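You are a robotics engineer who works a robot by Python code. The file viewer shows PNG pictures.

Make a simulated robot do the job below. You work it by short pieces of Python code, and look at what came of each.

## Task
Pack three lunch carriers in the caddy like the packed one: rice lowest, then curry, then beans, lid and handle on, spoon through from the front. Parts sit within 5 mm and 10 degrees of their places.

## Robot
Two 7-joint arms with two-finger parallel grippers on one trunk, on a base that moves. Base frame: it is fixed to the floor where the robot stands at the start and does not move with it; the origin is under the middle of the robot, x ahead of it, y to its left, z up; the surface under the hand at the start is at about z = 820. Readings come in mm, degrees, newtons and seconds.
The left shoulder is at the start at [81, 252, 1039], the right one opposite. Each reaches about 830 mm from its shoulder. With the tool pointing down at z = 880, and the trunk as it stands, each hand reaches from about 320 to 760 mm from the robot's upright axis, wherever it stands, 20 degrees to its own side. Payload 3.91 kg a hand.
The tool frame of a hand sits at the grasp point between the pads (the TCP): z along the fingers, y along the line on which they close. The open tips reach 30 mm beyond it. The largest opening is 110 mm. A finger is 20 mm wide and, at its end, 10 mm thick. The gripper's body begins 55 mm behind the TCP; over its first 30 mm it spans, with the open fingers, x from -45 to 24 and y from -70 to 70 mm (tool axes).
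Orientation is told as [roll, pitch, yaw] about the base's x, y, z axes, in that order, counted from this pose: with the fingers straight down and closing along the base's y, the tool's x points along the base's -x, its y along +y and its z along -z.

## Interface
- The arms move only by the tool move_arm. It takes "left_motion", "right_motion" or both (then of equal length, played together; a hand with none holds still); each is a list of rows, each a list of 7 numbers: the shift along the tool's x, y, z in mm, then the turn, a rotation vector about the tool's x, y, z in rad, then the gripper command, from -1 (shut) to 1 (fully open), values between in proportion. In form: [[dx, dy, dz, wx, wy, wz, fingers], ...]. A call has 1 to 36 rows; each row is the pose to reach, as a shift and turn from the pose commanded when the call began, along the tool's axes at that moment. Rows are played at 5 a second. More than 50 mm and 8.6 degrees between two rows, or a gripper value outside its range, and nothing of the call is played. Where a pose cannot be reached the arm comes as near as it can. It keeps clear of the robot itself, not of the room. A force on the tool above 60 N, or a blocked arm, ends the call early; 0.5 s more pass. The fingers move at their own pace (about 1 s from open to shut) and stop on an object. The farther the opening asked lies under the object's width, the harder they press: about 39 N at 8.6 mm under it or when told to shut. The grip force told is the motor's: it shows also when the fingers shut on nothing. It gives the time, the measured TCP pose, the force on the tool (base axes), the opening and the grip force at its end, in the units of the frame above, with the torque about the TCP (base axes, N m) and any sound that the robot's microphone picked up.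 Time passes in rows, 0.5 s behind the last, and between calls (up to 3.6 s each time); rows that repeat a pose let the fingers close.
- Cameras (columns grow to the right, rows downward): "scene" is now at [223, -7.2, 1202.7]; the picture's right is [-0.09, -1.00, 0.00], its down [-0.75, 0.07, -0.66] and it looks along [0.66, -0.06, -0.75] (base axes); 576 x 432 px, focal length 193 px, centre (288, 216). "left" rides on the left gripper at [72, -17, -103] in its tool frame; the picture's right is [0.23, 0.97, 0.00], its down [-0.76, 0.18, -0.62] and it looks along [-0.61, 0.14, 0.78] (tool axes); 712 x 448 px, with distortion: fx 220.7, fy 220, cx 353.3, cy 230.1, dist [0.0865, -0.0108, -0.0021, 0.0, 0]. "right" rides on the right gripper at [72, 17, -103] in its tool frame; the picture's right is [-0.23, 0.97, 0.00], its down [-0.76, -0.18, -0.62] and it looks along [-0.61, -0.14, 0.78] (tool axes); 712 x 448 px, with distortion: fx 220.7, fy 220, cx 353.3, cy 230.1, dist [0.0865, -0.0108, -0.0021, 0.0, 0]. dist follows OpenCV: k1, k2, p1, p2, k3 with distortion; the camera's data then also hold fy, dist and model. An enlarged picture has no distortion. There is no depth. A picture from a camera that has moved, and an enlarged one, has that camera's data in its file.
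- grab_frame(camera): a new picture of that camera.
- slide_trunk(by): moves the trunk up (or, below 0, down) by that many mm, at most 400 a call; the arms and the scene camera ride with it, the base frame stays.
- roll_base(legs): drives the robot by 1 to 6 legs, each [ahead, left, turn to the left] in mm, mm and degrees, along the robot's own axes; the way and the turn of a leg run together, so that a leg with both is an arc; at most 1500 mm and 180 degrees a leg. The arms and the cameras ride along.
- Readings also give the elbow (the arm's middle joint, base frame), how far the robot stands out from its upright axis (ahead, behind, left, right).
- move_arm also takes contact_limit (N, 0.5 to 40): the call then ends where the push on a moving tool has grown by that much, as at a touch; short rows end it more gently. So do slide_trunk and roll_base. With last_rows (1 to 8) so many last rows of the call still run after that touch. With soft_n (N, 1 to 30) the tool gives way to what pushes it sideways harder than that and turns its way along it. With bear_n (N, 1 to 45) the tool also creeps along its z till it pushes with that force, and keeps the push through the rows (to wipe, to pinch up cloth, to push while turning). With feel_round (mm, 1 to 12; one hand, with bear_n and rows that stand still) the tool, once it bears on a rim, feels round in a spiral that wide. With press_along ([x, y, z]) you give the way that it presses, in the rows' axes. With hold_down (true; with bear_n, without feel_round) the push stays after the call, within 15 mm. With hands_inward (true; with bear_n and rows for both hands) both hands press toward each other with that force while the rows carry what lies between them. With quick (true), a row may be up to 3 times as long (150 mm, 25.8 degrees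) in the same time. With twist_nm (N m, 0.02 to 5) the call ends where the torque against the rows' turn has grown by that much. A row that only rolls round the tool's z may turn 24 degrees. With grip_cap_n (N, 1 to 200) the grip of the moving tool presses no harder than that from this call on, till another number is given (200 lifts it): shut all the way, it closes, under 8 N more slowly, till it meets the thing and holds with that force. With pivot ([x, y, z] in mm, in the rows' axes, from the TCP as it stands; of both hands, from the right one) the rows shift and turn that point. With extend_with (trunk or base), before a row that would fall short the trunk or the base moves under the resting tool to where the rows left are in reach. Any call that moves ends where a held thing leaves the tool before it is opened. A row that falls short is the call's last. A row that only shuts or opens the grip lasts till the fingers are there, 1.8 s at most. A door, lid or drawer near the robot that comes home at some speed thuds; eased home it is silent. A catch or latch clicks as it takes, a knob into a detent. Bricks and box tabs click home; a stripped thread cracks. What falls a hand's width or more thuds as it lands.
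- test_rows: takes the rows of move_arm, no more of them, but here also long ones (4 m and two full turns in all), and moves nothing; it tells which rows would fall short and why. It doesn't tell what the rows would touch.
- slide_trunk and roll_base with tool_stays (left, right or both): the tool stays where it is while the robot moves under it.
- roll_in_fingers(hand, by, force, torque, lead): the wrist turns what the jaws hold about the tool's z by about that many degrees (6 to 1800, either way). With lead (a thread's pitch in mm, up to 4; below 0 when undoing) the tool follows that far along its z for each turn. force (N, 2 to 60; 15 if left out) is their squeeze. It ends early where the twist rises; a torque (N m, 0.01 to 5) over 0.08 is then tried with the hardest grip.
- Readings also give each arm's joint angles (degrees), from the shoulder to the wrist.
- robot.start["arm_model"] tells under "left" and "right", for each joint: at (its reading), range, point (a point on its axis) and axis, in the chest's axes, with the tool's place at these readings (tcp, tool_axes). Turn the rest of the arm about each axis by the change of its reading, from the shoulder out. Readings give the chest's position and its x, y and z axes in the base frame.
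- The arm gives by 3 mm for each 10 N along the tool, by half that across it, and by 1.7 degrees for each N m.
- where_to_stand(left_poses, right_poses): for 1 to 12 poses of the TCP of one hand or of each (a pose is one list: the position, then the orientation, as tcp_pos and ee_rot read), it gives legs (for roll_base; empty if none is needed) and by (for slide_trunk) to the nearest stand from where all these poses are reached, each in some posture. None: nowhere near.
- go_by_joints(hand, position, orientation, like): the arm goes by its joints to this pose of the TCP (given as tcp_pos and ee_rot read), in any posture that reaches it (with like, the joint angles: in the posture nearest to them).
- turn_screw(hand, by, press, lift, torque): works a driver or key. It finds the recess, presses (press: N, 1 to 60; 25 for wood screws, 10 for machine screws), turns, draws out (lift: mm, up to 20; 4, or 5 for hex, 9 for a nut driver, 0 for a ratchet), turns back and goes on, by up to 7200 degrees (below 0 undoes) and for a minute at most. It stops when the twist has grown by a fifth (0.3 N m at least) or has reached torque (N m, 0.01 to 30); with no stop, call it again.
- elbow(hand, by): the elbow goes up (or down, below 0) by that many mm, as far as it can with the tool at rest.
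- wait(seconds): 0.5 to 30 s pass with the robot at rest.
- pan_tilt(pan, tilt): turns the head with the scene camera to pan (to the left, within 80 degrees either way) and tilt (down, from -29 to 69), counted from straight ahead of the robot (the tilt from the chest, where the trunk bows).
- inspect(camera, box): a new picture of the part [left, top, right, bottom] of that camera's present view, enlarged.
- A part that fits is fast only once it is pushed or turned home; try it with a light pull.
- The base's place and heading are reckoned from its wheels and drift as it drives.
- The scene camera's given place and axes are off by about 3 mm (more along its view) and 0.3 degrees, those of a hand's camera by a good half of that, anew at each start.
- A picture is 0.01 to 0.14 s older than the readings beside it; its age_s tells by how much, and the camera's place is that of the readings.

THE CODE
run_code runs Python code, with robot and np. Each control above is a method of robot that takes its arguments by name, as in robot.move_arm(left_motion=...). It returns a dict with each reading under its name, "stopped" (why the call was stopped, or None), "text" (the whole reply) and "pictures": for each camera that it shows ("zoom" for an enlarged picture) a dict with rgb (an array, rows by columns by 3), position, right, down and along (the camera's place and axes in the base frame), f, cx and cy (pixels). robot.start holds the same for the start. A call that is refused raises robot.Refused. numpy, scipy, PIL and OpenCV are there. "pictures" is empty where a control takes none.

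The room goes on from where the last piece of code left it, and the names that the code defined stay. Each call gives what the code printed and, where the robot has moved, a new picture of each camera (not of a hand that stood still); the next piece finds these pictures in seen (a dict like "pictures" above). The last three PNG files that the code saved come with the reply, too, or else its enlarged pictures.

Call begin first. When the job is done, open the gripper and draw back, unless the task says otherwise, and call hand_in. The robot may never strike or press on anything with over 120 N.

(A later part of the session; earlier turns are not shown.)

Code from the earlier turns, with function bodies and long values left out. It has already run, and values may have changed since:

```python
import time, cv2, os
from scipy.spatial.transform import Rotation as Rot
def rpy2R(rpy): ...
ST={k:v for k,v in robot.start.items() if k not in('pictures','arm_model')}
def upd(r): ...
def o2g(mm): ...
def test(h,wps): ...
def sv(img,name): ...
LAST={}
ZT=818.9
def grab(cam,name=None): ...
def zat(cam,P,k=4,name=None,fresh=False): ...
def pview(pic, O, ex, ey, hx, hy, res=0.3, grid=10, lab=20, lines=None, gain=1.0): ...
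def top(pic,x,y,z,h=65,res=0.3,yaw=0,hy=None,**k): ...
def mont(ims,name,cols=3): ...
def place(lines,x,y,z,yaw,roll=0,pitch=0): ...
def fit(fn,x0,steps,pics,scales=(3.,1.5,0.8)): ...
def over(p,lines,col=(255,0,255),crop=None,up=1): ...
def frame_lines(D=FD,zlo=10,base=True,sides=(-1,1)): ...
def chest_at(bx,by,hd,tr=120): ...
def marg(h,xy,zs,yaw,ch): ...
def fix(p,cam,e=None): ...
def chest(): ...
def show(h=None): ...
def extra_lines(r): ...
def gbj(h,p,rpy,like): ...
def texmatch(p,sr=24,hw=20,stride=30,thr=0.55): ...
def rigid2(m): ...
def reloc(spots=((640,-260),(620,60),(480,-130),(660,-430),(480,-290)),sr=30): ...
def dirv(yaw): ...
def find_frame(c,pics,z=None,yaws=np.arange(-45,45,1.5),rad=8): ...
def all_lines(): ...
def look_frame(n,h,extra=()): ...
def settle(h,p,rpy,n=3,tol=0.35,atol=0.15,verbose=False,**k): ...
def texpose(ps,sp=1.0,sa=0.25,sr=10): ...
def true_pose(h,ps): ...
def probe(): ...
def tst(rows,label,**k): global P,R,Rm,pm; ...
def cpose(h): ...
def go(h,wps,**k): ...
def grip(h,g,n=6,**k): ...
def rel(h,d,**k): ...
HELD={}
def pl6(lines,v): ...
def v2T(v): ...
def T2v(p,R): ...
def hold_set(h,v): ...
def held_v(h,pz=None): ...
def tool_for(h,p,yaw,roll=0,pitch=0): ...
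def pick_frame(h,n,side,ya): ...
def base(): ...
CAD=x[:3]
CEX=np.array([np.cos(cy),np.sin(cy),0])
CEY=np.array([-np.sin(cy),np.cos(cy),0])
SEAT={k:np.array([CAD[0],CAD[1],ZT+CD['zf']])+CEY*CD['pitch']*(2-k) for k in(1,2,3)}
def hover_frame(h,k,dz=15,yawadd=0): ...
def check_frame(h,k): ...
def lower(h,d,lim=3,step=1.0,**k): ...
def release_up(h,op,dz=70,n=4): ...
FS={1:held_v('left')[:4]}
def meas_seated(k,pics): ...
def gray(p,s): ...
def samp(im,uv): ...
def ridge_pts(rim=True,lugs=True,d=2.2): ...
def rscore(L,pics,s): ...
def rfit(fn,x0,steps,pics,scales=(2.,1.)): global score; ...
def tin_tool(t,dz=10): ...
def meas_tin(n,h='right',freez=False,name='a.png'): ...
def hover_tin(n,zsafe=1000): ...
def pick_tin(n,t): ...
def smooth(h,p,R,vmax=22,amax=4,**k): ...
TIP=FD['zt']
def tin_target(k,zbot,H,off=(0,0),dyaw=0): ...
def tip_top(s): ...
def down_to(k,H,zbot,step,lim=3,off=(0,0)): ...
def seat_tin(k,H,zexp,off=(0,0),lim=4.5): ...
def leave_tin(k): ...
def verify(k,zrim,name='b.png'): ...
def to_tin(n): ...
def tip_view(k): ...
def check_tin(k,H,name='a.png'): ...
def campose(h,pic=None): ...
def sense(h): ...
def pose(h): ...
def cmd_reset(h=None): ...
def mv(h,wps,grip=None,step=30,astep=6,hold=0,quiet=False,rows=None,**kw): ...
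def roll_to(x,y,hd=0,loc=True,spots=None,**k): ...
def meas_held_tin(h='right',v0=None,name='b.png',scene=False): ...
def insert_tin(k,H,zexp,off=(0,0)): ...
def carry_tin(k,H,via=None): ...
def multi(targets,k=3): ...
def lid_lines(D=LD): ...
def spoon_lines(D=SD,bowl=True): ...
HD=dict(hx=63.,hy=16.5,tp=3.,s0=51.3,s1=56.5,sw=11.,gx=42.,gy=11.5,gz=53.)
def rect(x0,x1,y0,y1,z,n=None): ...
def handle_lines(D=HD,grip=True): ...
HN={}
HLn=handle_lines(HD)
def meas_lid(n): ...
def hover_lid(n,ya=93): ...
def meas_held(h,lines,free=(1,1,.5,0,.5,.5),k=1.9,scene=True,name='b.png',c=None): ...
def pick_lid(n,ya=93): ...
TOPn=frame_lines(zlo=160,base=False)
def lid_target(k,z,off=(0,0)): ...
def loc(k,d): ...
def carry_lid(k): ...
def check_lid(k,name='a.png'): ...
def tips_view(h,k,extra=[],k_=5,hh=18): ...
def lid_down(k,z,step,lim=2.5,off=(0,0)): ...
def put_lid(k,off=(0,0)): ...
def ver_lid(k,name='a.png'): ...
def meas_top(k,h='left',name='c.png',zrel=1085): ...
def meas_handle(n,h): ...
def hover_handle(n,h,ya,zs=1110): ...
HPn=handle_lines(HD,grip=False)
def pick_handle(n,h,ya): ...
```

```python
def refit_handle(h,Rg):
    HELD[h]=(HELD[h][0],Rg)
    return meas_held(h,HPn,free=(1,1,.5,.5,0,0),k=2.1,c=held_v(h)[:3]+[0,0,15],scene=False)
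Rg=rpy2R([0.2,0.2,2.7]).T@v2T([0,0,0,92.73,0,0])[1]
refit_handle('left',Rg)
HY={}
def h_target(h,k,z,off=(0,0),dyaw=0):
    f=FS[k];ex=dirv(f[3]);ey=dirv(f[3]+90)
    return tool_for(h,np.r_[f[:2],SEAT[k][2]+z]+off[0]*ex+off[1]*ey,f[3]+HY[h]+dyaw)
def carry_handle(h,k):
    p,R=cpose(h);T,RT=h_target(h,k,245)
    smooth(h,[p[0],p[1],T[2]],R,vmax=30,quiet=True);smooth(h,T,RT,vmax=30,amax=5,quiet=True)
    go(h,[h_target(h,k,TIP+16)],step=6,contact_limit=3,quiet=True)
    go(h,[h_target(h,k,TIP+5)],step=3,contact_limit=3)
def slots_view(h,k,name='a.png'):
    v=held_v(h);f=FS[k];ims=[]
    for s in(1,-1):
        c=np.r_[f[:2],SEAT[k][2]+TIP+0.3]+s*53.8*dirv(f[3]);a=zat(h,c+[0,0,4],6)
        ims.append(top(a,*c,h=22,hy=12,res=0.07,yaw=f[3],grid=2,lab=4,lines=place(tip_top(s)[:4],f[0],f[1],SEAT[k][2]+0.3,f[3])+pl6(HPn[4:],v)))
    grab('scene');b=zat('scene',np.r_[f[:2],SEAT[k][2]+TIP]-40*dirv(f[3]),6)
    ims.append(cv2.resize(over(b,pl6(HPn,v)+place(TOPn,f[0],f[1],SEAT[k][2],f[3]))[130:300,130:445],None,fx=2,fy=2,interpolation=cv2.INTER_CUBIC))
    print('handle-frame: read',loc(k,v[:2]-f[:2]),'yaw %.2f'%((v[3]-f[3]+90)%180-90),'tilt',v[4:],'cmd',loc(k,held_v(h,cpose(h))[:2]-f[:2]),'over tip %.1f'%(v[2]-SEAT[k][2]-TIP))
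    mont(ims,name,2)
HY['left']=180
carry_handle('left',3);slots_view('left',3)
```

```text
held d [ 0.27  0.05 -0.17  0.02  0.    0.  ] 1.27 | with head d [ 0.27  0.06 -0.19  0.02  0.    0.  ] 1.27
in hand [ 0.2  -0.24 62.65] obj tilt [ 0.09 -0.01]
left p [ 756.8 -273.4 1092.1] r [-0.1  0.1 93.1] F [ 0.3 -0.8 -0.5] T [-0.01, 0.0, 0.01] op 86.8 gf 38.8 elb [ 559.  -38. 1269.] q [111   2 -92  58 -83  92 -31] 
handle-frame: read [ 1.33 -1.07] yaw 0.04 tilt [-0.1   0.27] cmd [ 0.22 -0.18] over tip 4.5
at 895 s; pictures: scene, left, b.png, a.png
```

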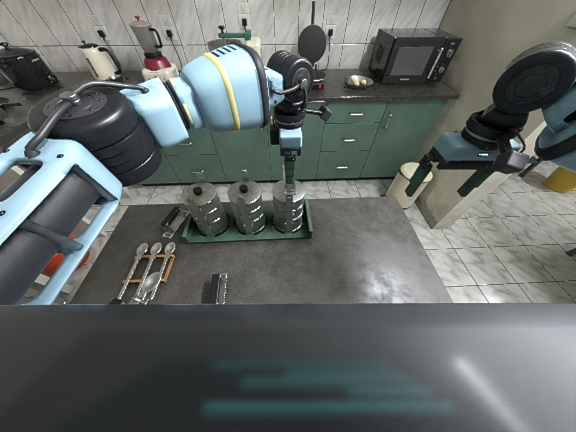

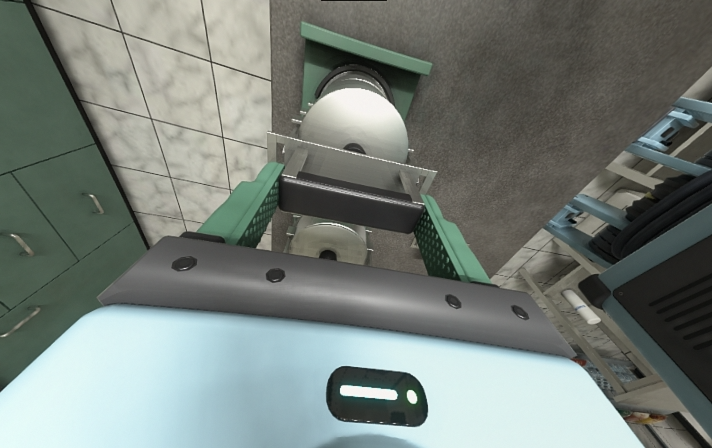

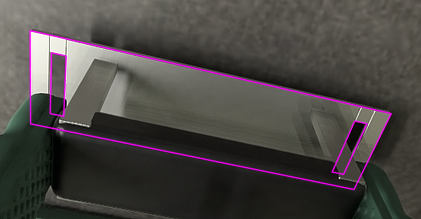

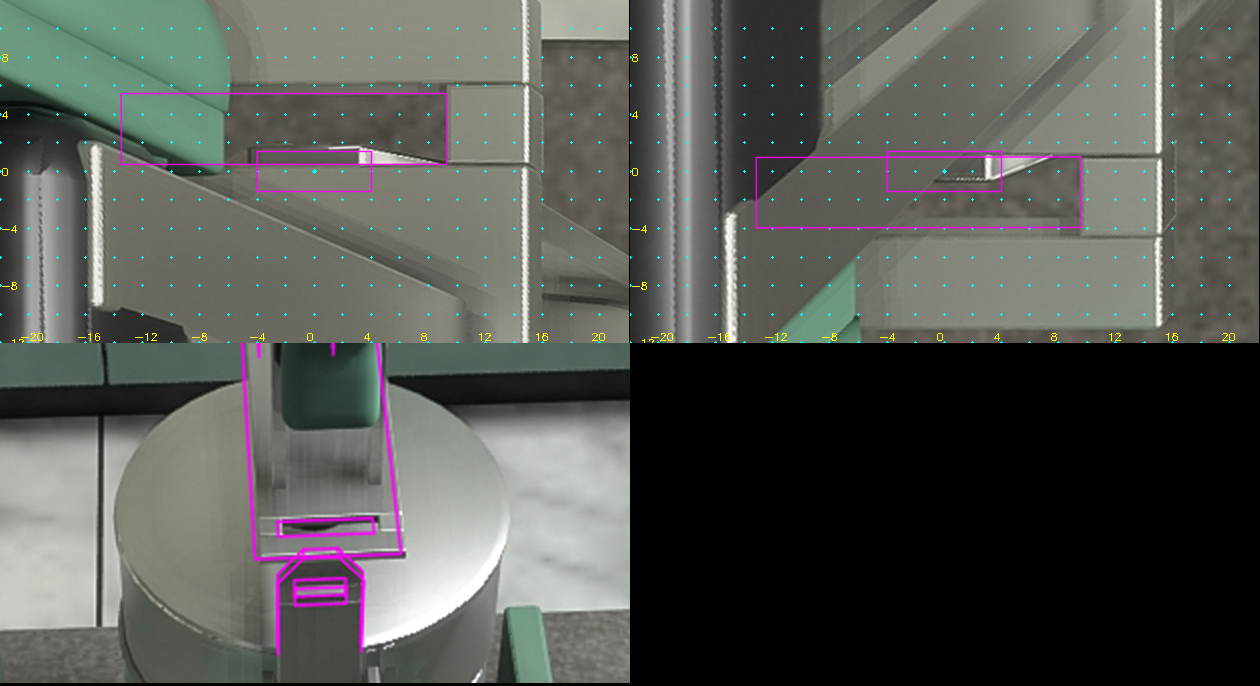

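```python
HD.update(s1=56.6);HLn=handle_lines(HD);HPn=handle_lines(HD,grip=False)
def h_down(h,k,z,step,lim=2.5,off=(0,0),**kw):
    r=mv(h,[h_target(h,k,z,off)],step=step,contact_limit=lim,quiet=True,**kw)
    v=held_v(h);print('plate bottom at %.1f'%(v[2]-SEAT[k][2]),'xy',loc(k,v[:2]-FS[k][:2]),'F',ST[h+'_ft_force'],'T',ST[h+'_ft_torque']);return r
off=(0,0.4)
r=h_down('left',3,TIP-5,0.5,off=off)
if not r['stopped']: r=h_down('left',3,167,0.6,lim=4,off=off)
slots_view('left',3)
```

```text
plate bottom at 188.7 xy [-1.17 -0.51] F [0.3, 0.0, -0.6] T [0.0, 0.0, 0.01]
left p [ 754.7 -272.2 1067.4] r [ 0.5 -0.  93.2] F [0.  0.1 0.6] T [-0.03, -0.04, 0.03] op 86.8 gf 38.8 elb [ 562.  -30. 1258.] q [109   2 -93  59 -84  90 -30] STOP:stopped in row 32 (left hand): the force on the tool changed by as much as was asked; the comma
plate bottom at 172.5 xy [-1.41  0.42] F [0.0, 0.1, 0.6] T [-0.03, -0.04, 0.03]
handle-frame: read [-1.41  0.42] yaw 0.10 tilt [-0.22 -0.33] cmd [-0.07  0.36] over tip -20.3
at 907 s; pictures: scene, left, a.png
```

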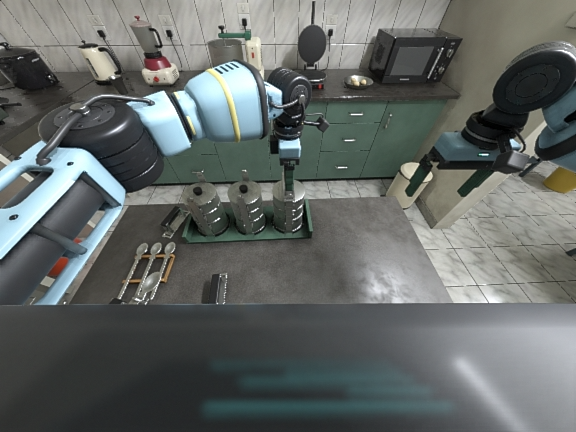

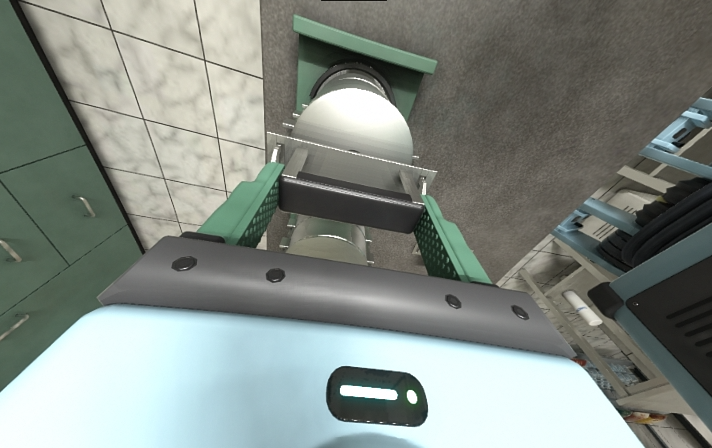

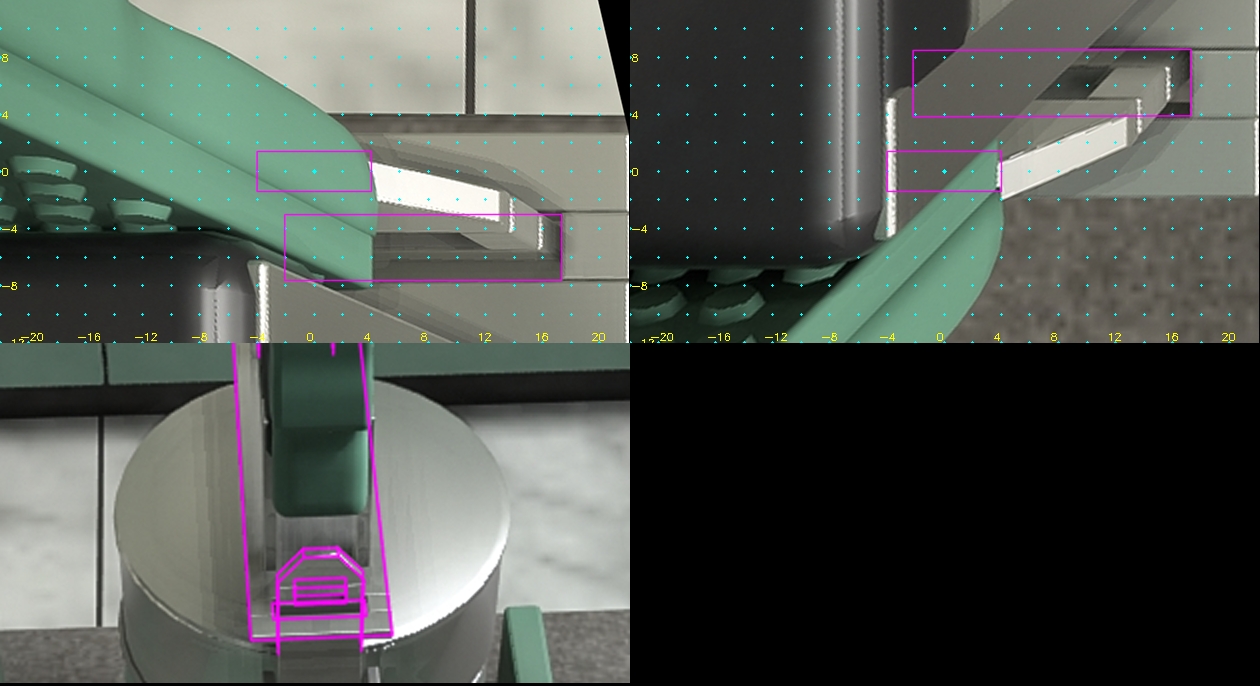

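```python
HON={}
def leave_handle(h,k,name='b.png'):
    grip(h,o2g(92),n=2,quiet=True);grip(h,o2g(102),n=3,quiet=True)
    p,R=cpose(h);go(h,[([p[0],p[1],1125],R)],step=6,contact_limit=3,quiet=True)
    grab('scene');f=FS[k];c=np.r_[f[:2],SEAT[k][2]+172];a=zat(h,c+[0,0,15],2.6);b=zat('scene',c+[0,0,15],6)
    g,sg=fit(lambda u:place(frame_lines(zlo=178,base=False),u[0],u[1],SEAT[k][2]+u[3],u[2]),np.r_[f[[0,1,3]],0],[1,1,.3,.5],[a,b],(2,1.2,.8))
    v,sc=fit(lambda v:pl6(HPn,v),np.r_[c,f[3],0,0],[1,1,1,.5,.5,.5],[a,b],(2,1.2,.8));HON[k]=v
    print('frame top',g-np.r_[f[[0,1,3]],0],'%.2f'%sg,'| handle off',loc(k,v[:2]-g[:2]),'z %.1f'%(v[2]-SEAT[k][2]),'yaw %.1f'%(v[3]-g[2]),'tilt',v[4:],'%.2f'%sc)
    mont([over(p,pl6(HPn,v),crop=40) for p in(a,b)],name)
leave_handle('left',3)
go('left',[([720,100,1130],[0,0,170])],astep=7,quiet=True)
print(hover_handle(3,'left',HN[3][2]+270,zs=1130))
```

```text
frame top [-0.55  1.07  0.81  0.65] 0.77 | handle off [-0.76 -0.5 ] z 172.5 yaw -0.8 tilt [2.89 0.3 ] 0.99
left p [751.3 143.1 932.6] r [  -0.1   -0.3 -105.1] F [-0.4 -0.4 -0.6] T [-0.01, -0.02, 0.04] op 101.9 gf 0.0 elb [ 467.  221. 1206.] q [  99   50 -102   71  -88   74   95] 
handle 3 hand d [-0.48  0.9   0.2 ] 1.89 head d [0.16 0.05 0.3 ] 1.77
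True
at 926 s; pictures: scene, left, b.png, a.png
```

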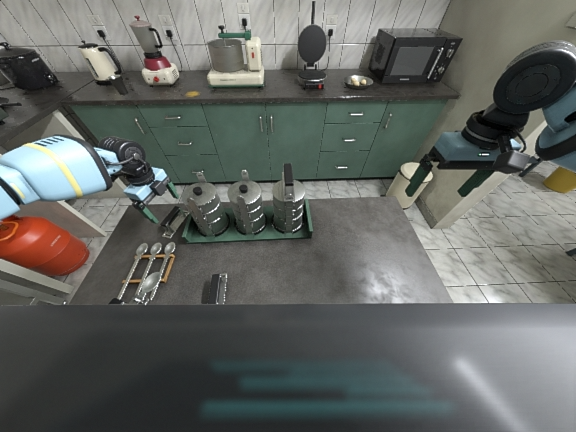

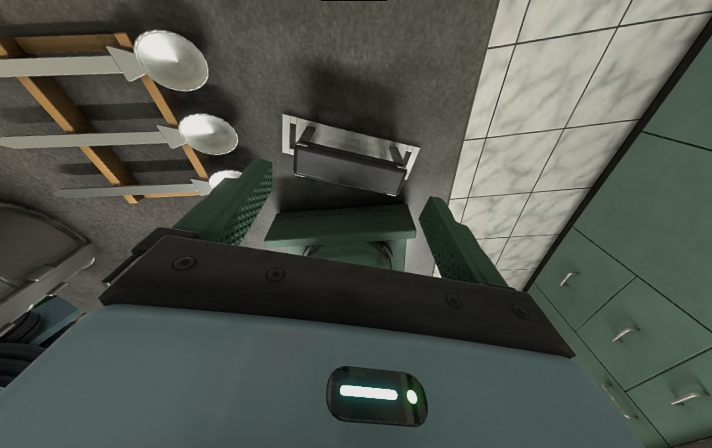

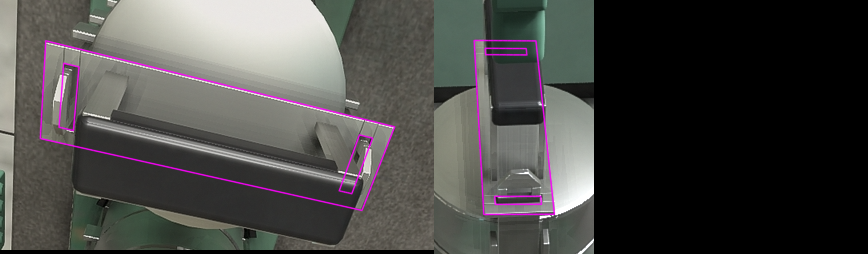

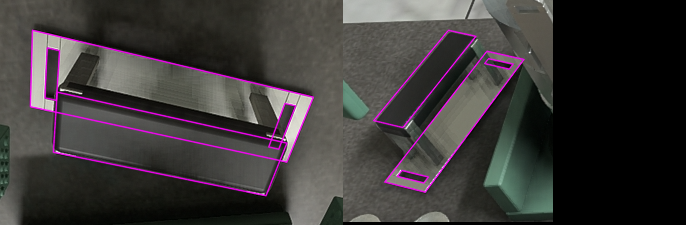

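```python
def pick_handle(n,h,ya):
    c=np.r_[HN[n][:2],ZT+63]
    go(h,[(c+[0,0,25],[0,0,ya])],step=8,quiet=True,contact_limit=4)
    go(h,[(c,[0,0,ya])],step=2,contact_limit=3)
    grip(h,o2g(92),n=2,quiet=True);grip(h,o2g(72),n=5)
    if not 81<ST[h+'_opening']<90: raise RuntimeError('bad grip')
    p,Rm=pose(h);HELD[h]=(Rm.T@(np.r_[HN[n][:2],ZT]-p),Rm.T@v2T([0,0,0,HN[n][2],0,0])[1])
    rel(h,[0,0,20],step=4,hold=3,quiet=True)
    return meas_held(h,HPn,free=(1,1,.5,.5,0,0),k=2.1,c=held_v(h)[:3]+[0,0,15])
grab('scene');f=FS[1];b=zat('scene',SEAT[1]+[0,0,170],6)
g2,sg2=fit(lambda u:place(TOPn,u[0],u[1],SEAT[1][2]+0.2,u[2]),f[[0,1,3]],[1,1,.3],[b],(2,1.2,.8));print(g2-f[[0,1,3]],sg2)
pick_handle(3,'left',HN[3][2]+270)
HY['left']=180
carry_handle('left',1);slots_view('left',1)
```

```text
[0.11 0.4  0.13] 0.9333743123220847
left p [751.4 141.7 882.8] r [   0.1   -0.3 -105.1] F [0.  0.3 0.1] T [-0.01, 0.03, 0.01] op 101.9 gf 0.0 elb [ 470.  209. 1181.] q [  94   48 -102   66  -88   69   94] 
left p [749.5 141.8 882.3] r [  -0.2    0.2 -105.1] F [-0.5 -0.4 -0.1] T [-0.01, 0.0, 0.03] op 86.8 gf 38.5 elb [ 469.  208. 1179.] q [  94   47 -102   67  -89   69   95] 
held d [-0.08  0.47  0.46 -0.04  0.    0.  ] 1.51 | with head d [-0.05  0.63  0.77 -0.08  0.    0.  ] 1.51
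in hand [ 1.11 -0.02 62.98] obj tilt [-0.09 -0.12]
left p [ 739.2   -1.6 1092.2] r [-0.1  0.  92.3] F [-0.6  0.6 -0.5] T [0.0, -0.01, 0.01] op 86.8 gf 38.8 elb [ 497.  187. 1262.] q [112  42 -92  85 -85  93 -45] 
handle-frame: read [-0.97 -0.23] yaw 0.15 tilt [-0.24 -0.09] cmd [-0.16 -0.04] over tip 4.1
at 947 s; pictures: scene, left, b.png, a.png
```

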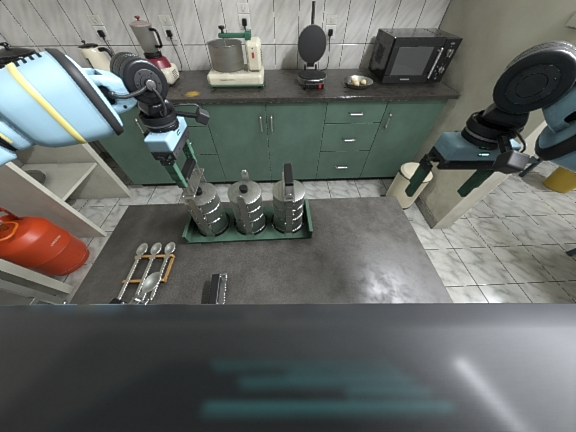

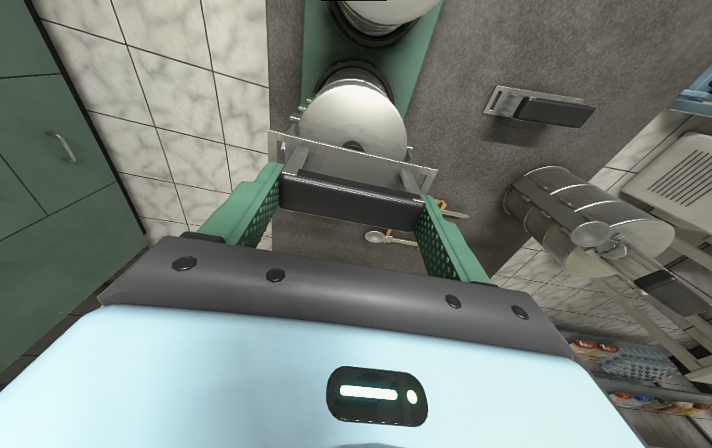

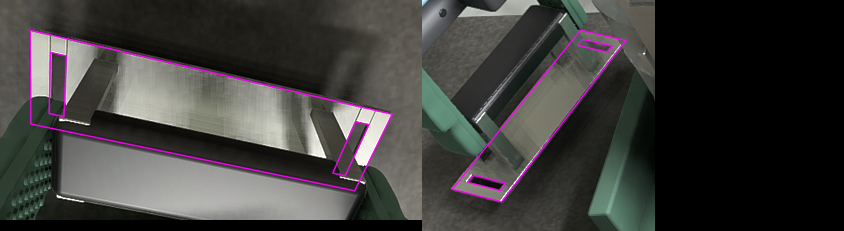

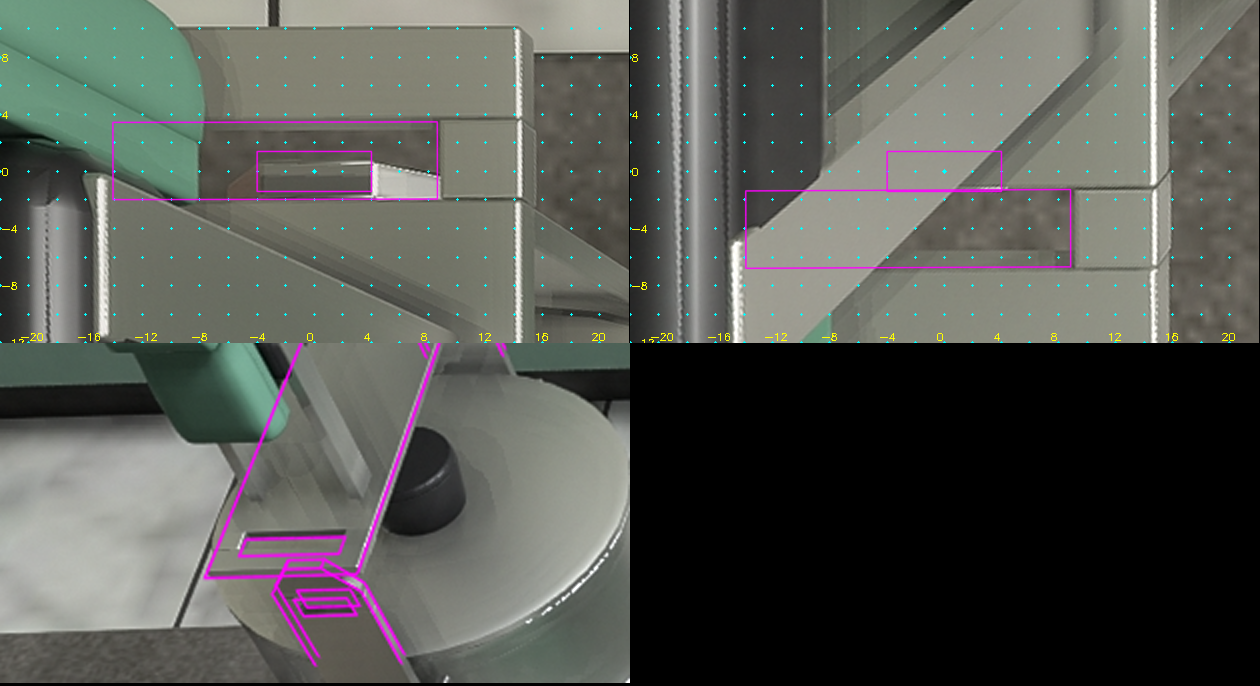

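```python
def put_handle(h,k,off=(0,0)):
    r=h_down(h,k,TIP-5,0.5,off=off)
    if r['stopped']: slots_view(h,k);return False
    r=h_down(h,k,167,0.65,lim=4,off=off)
    z=held_v(h)[2]-SEAT[k][2]
    if not(r['stopped'] and 169.5<z<175): slots_view(h,k);return False
    leave_handle(h,k,'a.png');return True
print(put_handle('left',1))
```

```text
plate bottom at 186.9 xy [ 0.95 -1.07] F [-0.7, -0.5, -0.3] T [-0.01, -0.01, -0.04]
left p [ 740.    0. 1068.] r [ 0.   0.4 92.4] F [ 0.2 -0.2  0.5] T [0.0, -0.01, -0.01] op 86.8 gf 38.6 elb [ 493.  187. 1252.] q [109  42 -93  85 -86  90 -45] STOP:stopped in row 28 (left hand): the force on the tool changed by as much as was asked; the comma
plate bottom at 172.8 xy [-0.2   0.92] F [0.2, -0.2, 0.5] T [0.0, -0.01, -0.01]
frame top [ 0.04  0.19 -0.07  0.68] 0.88 | handle off [ 0.56 -0.43] z 172.6 yaw 0.4 tilt [1.7  0.12] 0.99
True
at 962 s; pictures: scene, left, a.png
```

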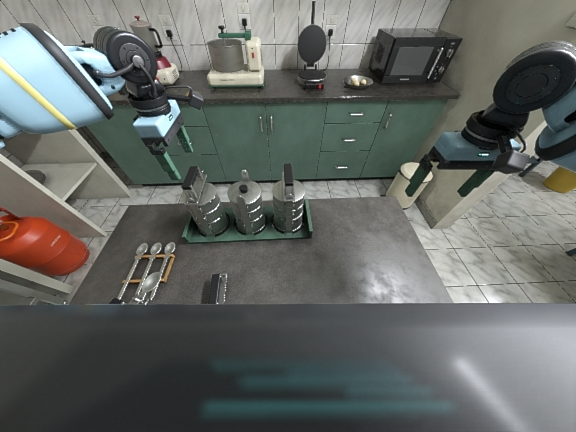

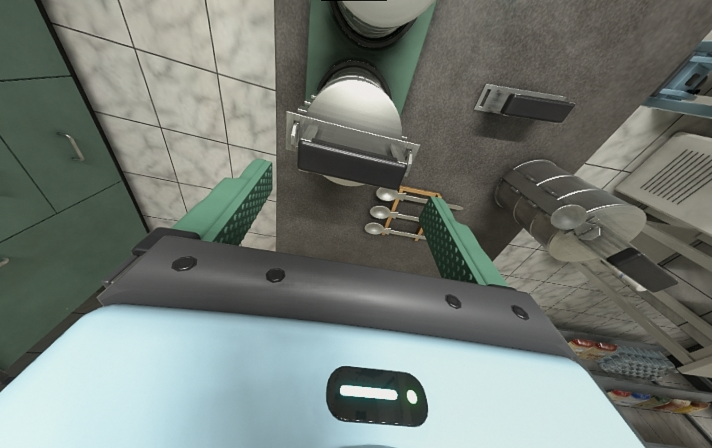

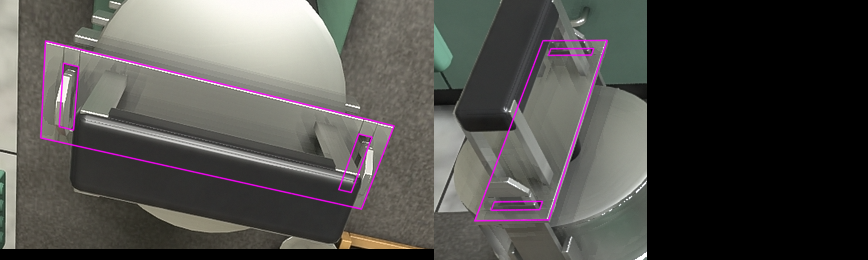

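```python
go('left',[([620,100,1170],[0,0,40])],quiet=True)
for st in [(178,-120,0,185),(178,-90,0,185),(165,-100,0,185)]:
    ch=chest_at(*st);print('STAND',st,ch[0],'seat2',marg('right',SEAT[2],[1060,1145],92,ch),'h2',marg('right',HN[2],[880,1145],95,ch))
roll_to(178,-100,0)
r=upd(robot.elbow(hand='right',by=60));cmd_reset('right');show('right')
go('right',[([560,-250,1130],[0,0,60])],quiet=True)
print(hover_handle(2,'right',HN[2][2]+90,zs=1130))
```

```text
STAND (178, -120, 0, 185) [ 203.59 -120.   1228.99] seat2  28/ 24 q4=63 elb=[ 553 -376 1269] h2  27/ 29 q4=106 elb=[ 547 -367 1143]
STAND (178, -90, 0, 185) [ 203.59  -90.   1228.99] seat2  30/ 24 q4=68 elb=[ 552 -375 1271] h2  32/ 29 q4=111 elb=[ 547 -366 1147]
STAND (165, -100, 0, 185) [ 190.59 -100.   1228.99] seat2  29/ 23 q4=61 elb=[ 540 -365 1267] h2  30/ 31 q4=107 elb=[ 535 -368 1147]
rolled [175.2, -97.2, -0.5] None [] chest [184.3, -93.4, 1237.1]
reloc n [41, 31, 54, 64, 69] shift [-0.47  0.69] rot -0.01 res 0.09 base [174.65 -96.39] -0.51
right p [ 601.9 -426.8 1127.7] r [ 0.1 -0.  -0.4] F [0.1 0.  0.4] T [0.0, 0.01, -0.03] op 108.1 gf 0.0 elb [ 369. -626. 1295.] q [ 128   62 -104  110  102  -93   47] 
right p [492.8 -75.1 934.4] r [ 0.   0.  95.3] F [-0.6 -0.4 -0.7] T [-0.03, 0.0, 0.0] op 101.8 gf 0.1 elb [ 536. -362. 1224.] q [ 104    8 -109  111   83  -72    9] 
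handle 2 hand d [-1.03 -0.83 -0.23] 1.43 head d [0.74 0.76 0.96] 0.66
True
at 982 s; pictures: scene, right, left, a.png
```

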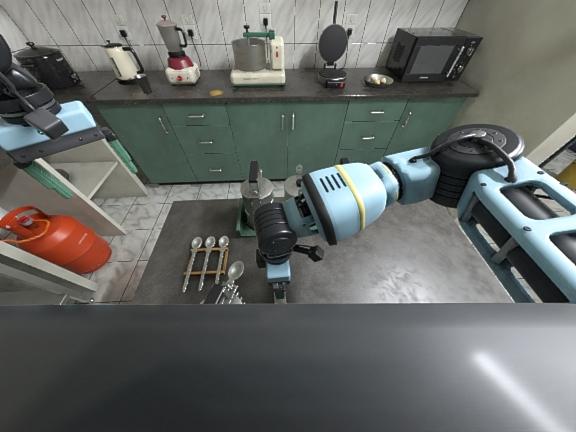

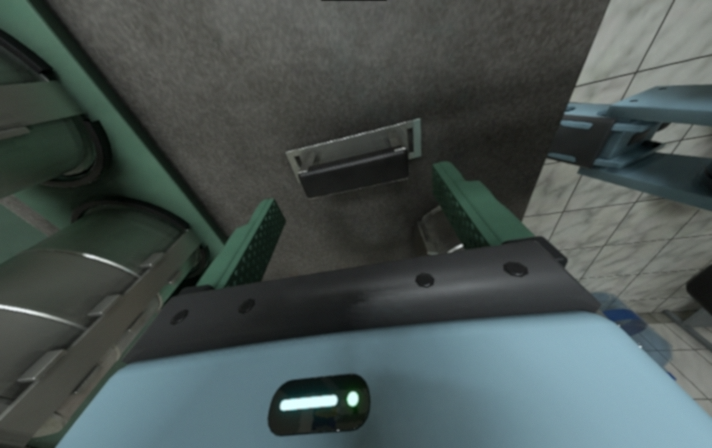

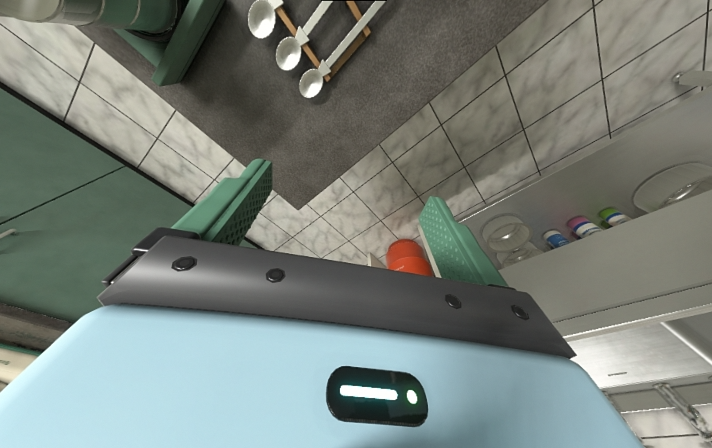

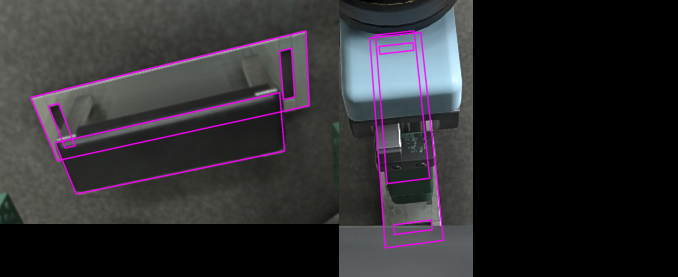

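```python
pick_handle(2,'right',HN[2][2]+90)
p,R=cpose('right');smooth('right',[p[0]+10,p[1]-40,1000],R,vmax=20,quiet=True)
HY['right']=0
grab('scene');f=FS[2]
carry_handle('right',2);slots_view('right',2)
```

```text
right p [493.2 -71.  881. ] r [-0.1  0.1 95.5] F [0.4 0.2 0. ] T [0.07, 0.03, 0.0] op 101.8 gf 0.1 elb [ 536. -352. 1190.] q [ 100    6 -114  106   78  -68    8] 
right p [493.  -70.8 881.1] r [-0.2  0.1 95.5] F [-0.7  0.2  0.5] T [0.0, -0.05, -0.03] op 86.9 gf 39.1 elb [ 536. -352. 1190.] q [ 100    6 -114  106   78  -68    8] 
held d [-0.31  1.12 -0.66  0.06  0.    0.  ] 1.10 | with head d [-0.43  0.37 -0.3   1.07  0.    0.  ] 0.83
in hand [-0.1  -0.39 62.88] obj tilt [0.12 0.13]
right p [ 747.2 -135.9 1093.6] r [-0.3  0.1 92.1] F [-1.1  0.3 -0.9] T [0.01, -0.02, -0.02] op 86.9 gf 39.3 elb [ 532. -357. 1281.] q [113   7 -98  58 101 -89 -41] 
handle-frame: read [-0.34  1.6 ] yaw 0.26 tilt [-0.04 -0.12] cmd [-0.06  0.27] over tip 5.7
at 1000 s; pictures: scene, right, b.png, a.png
```

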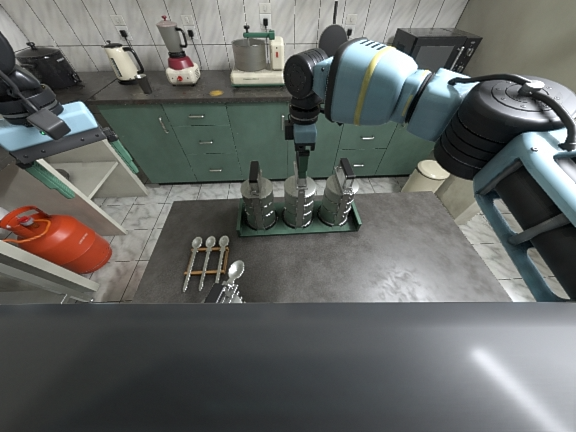

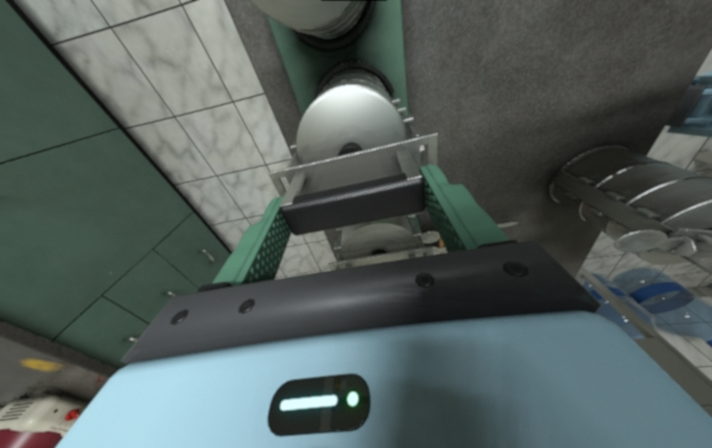

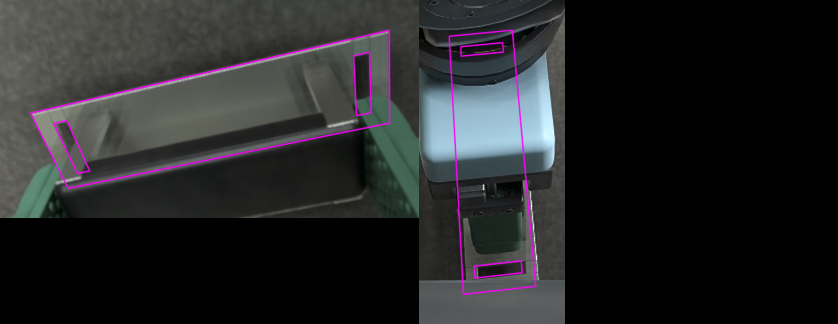

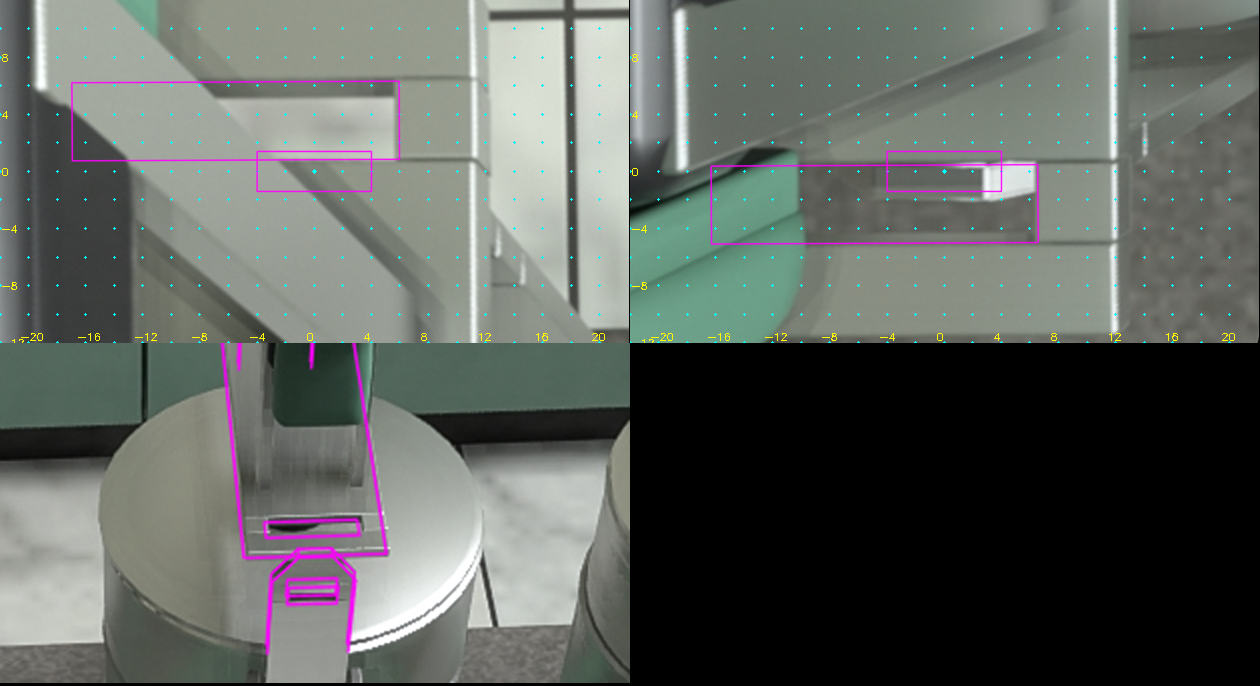

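```python
print(put_handle('right',2,(-0.2,0)))
```

```text
plate bottom at 186.8 xy [ 0.86 -0.74] F [0.2, -1.1, -1.4] T [0.0, -0.01, 0.02]
right p [ 747.7 -137.3 1068.7] r [-0.3  0.  91.5] F [-0.1 -0.5  0.7] T [-0.04, 0.0, 0.01] op 86.9 gf 38.8 elb [ 532. -360. 1269.] q [111   7 -98  60  99 -87 -40] STOP:stopped in row 27 (right hand): the force on the tool changed by as much as was asked; the comm
plate bottom at 173.5 xy [0.15 0.25] F [-0.1, -0.5, 0.7] T [-0.04, 0.0, 0.01]
frame top [ 1.6   0.17  0.85 -0.4 ] 0.73 | handle off [-1.29 -0.37] z 172.8 yaw -1.1 tilt [-0.58 -0.33] 0.87
True
at 1015 s; pictures: scene, right, a.png
```

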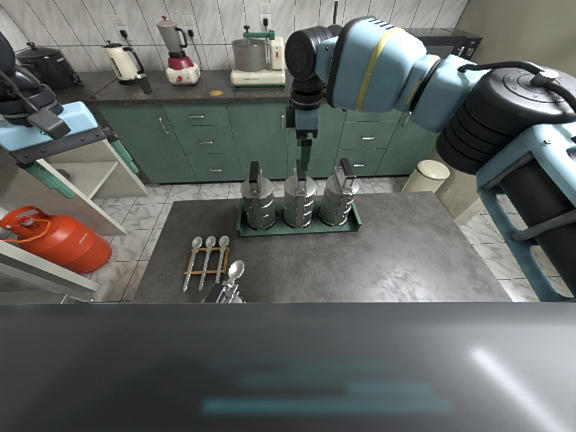

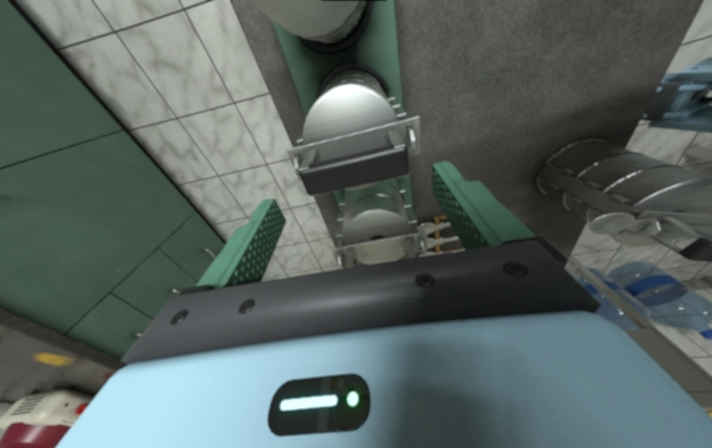

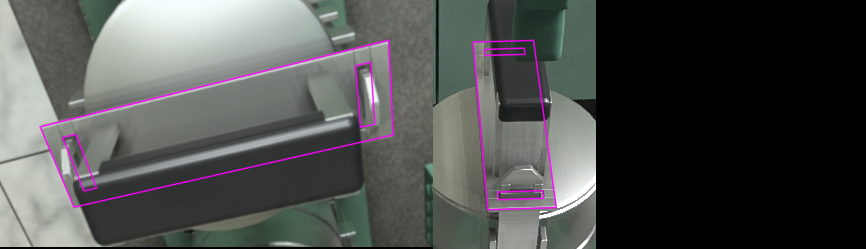

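```python
go('right',[([620,-420,1150],[0,0,20])],quiet=True)
w=[([700,170,1150],[0,0,120]),([790,160,1090],[0,0,200]),([800,150,1020],[0,28,215])]
print(test('left',w[:1]))
go('left',w[:1],astep=7,quiet=True)
print(test('left',w[1:]))
p,R=np.array(w[2][0],float),rpy2R(w[2][1]);print(p+R@[72,-17,-103],p+R@[0,0,-190],p+R@[0,62,30],p+R@[0,-62,30])
for cand in [([800,150,1020],[0,-28,215]),([830,150,1020],[0,0,215]),([830,150,1000],[0,-15,215])]:
    p,R=np.array(cand[0],float),rpy2R(cand[1]);print(cand,(p+R@[72,-17,-103]).round(),test('left',[w[1],cand])[:120])
```

```text
every row is in reach
every row is in reach
[ 802.71  172.65 1144.75] [ 726.93   98.84 1187.76] [847.1  107.29 993.51] [775.98 208.87 993.51]
([800, 150, 1020], [0, -28, 215]) [ 882.  228. 1077.] left hand would fall short: row 2 (row 2: the arm is stretched; short by 26.0 mm and 12.0 degrees; the last pose is in r
([830, 150, 1020], [0, 0, 215]) [ 879.  205. 1123.] every row is in reach
([830, 150, 1000], [0, -15, 215]) [ 899.  219. 1081.] left hand would fall short: row 2 (row 2: the arm is stretched; short by 31.0 mm and 7.0 degrees; the last pose is in re
at 1021 s; pictures: scene, right, left
```

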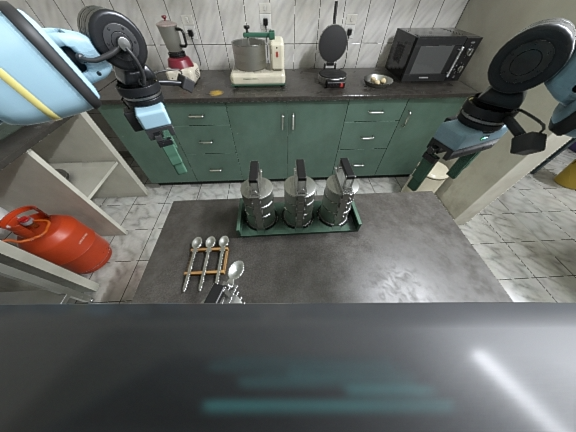

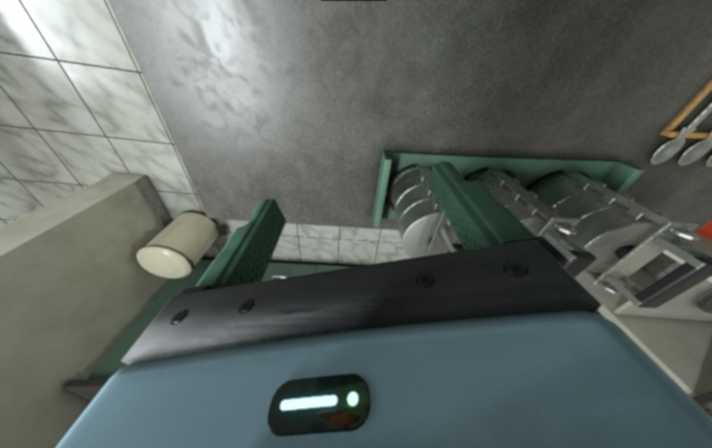

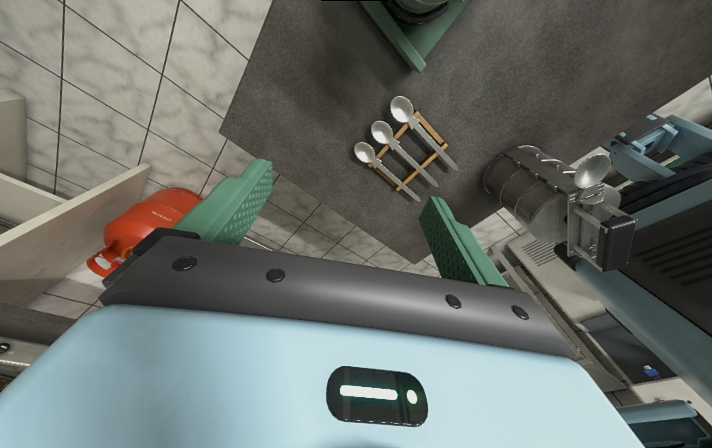

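```python
Rv=Rot.from_euler('x',-28,degrees=True).as_matrix()@rpy2R([0,0,185])
w=[([760,220,1100],[0,0,185]),([815,170,960],Rv)]
p=np.array(w[1][0],float);print((p+Rv@[72,-17,-103]).round(),(p+Rv@[0,70,-55]).round(),(p+Rv@[0,-70,-55]).round(),(p+Rv@[0,62,30]).round(),(p+Rv@[0,-62,30]).round())
t=test('left',w);print(t)
if 'every row' in t:
    go('left',w[:1],astep=7,quiet=True);go('left',w[1:],step=15,contact_limit=5)
    a=zat('left',[822,-100,830],4);c=np.r_[CAD[:2],ZT]+75*CEX
    mont([a['rgb'],zat('left',[815,20,835],4)['rgb']],'a.png')
    sv(pview(a,c+[0,0,15],CEY,[0,0,1],230,30,0.4,grid=0,gain=1.4),'b.png')
```

```text
[ 885.  239. 1040.] [ 821.  134. 1041.] [809. 257. 976.] [820. 101. 963.] [810. 210. 905.]
every row is in reach
left p [816.7 169.9 959.8] r [  28.    -2.4 -175.9] F [0.2 1.  0.6] T [0.0, 0.04, -0.02] op 101.8 gf 0.2 elb [ 511.  273. 1171.] q [ 92  25 -82  33 -70  80   8]
at 1030 s; pictures: scene, left, a.png, b.png
```

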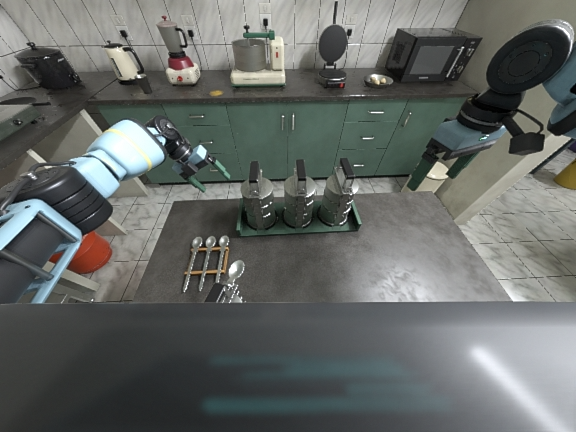

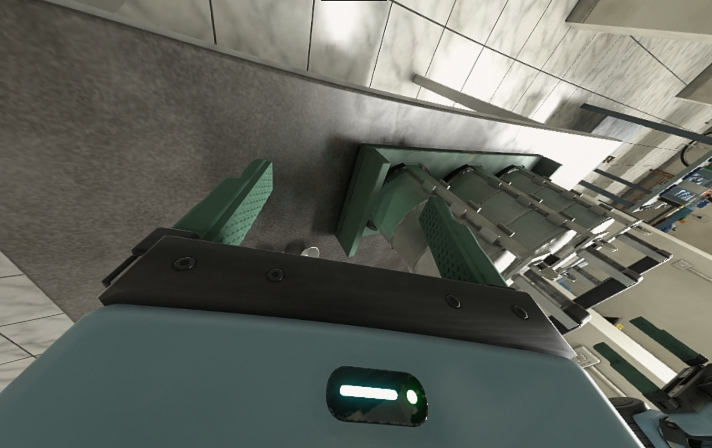

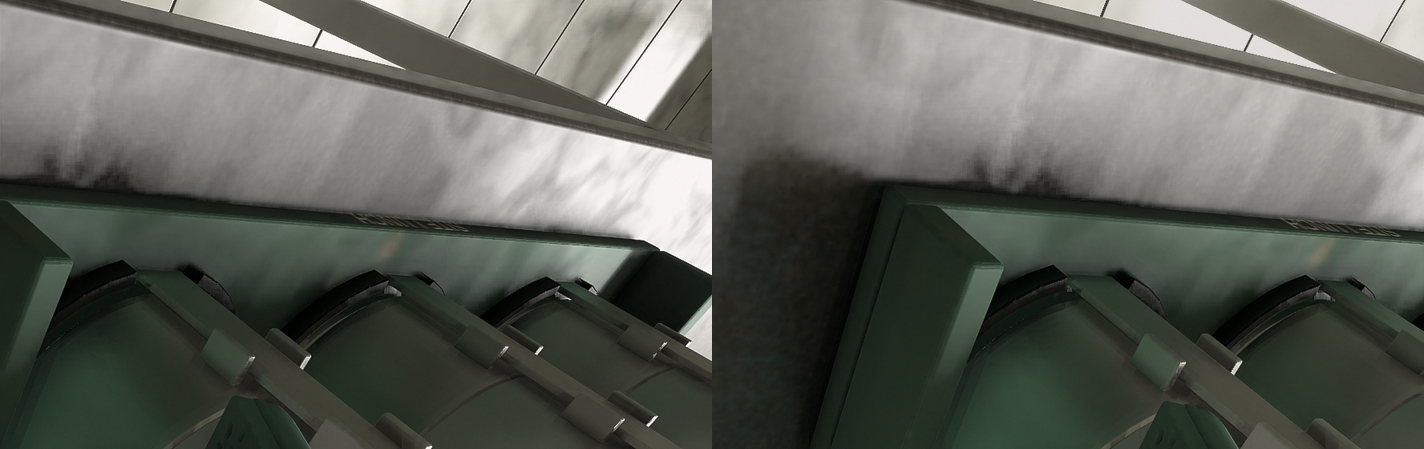

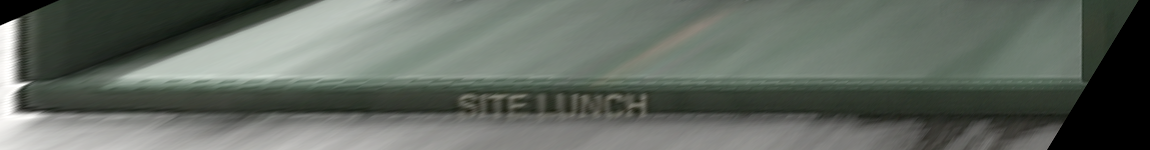

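```python
import inspect as _i
go('left',[([760,220,1100],[0,0,185])])
show()
LAST.clear()
p=grab('scene')
a=zat('scene',[672,-137,835],3)
b=zat('scene',[400,40,980],2)
mont([a['rgb'],b['rgb']],'m1.png',2)
```

```text
left p [ 760.2  218.6 1100.6] r [  -0.1    0.  -175. ] F [-0.4 -0.7 -0.3] T [0.04, -0.02, 0.0] op 101.8 gf 0.0 elb [ 481.  347. 1269.] q [112  39 -94  69 -84  93  35] 
left p [ 760.2  218.6 1100.6] r [  -0.1    0.  -175. ] F [-0.4 -0.7 -0.3] T [0.04, -0.02, 0.0] op 101.8 gf 0.0 elb [ 481.  347. 1269.] q [112  39 -94  69 -84  93  35] 
right p [ 619.5 -418.4 1148.2] r [-0.1 -0.3 20.1] F [-0.2  0.6  0.7] T [-0.01, 0.03, 0.02] op 102.1 gf 0.1 elb [ 386. -614. 1302.] q [ 126   59 -100  105  103  -95   26]
at 1032 s; pictures: scene, left, m1.png
```

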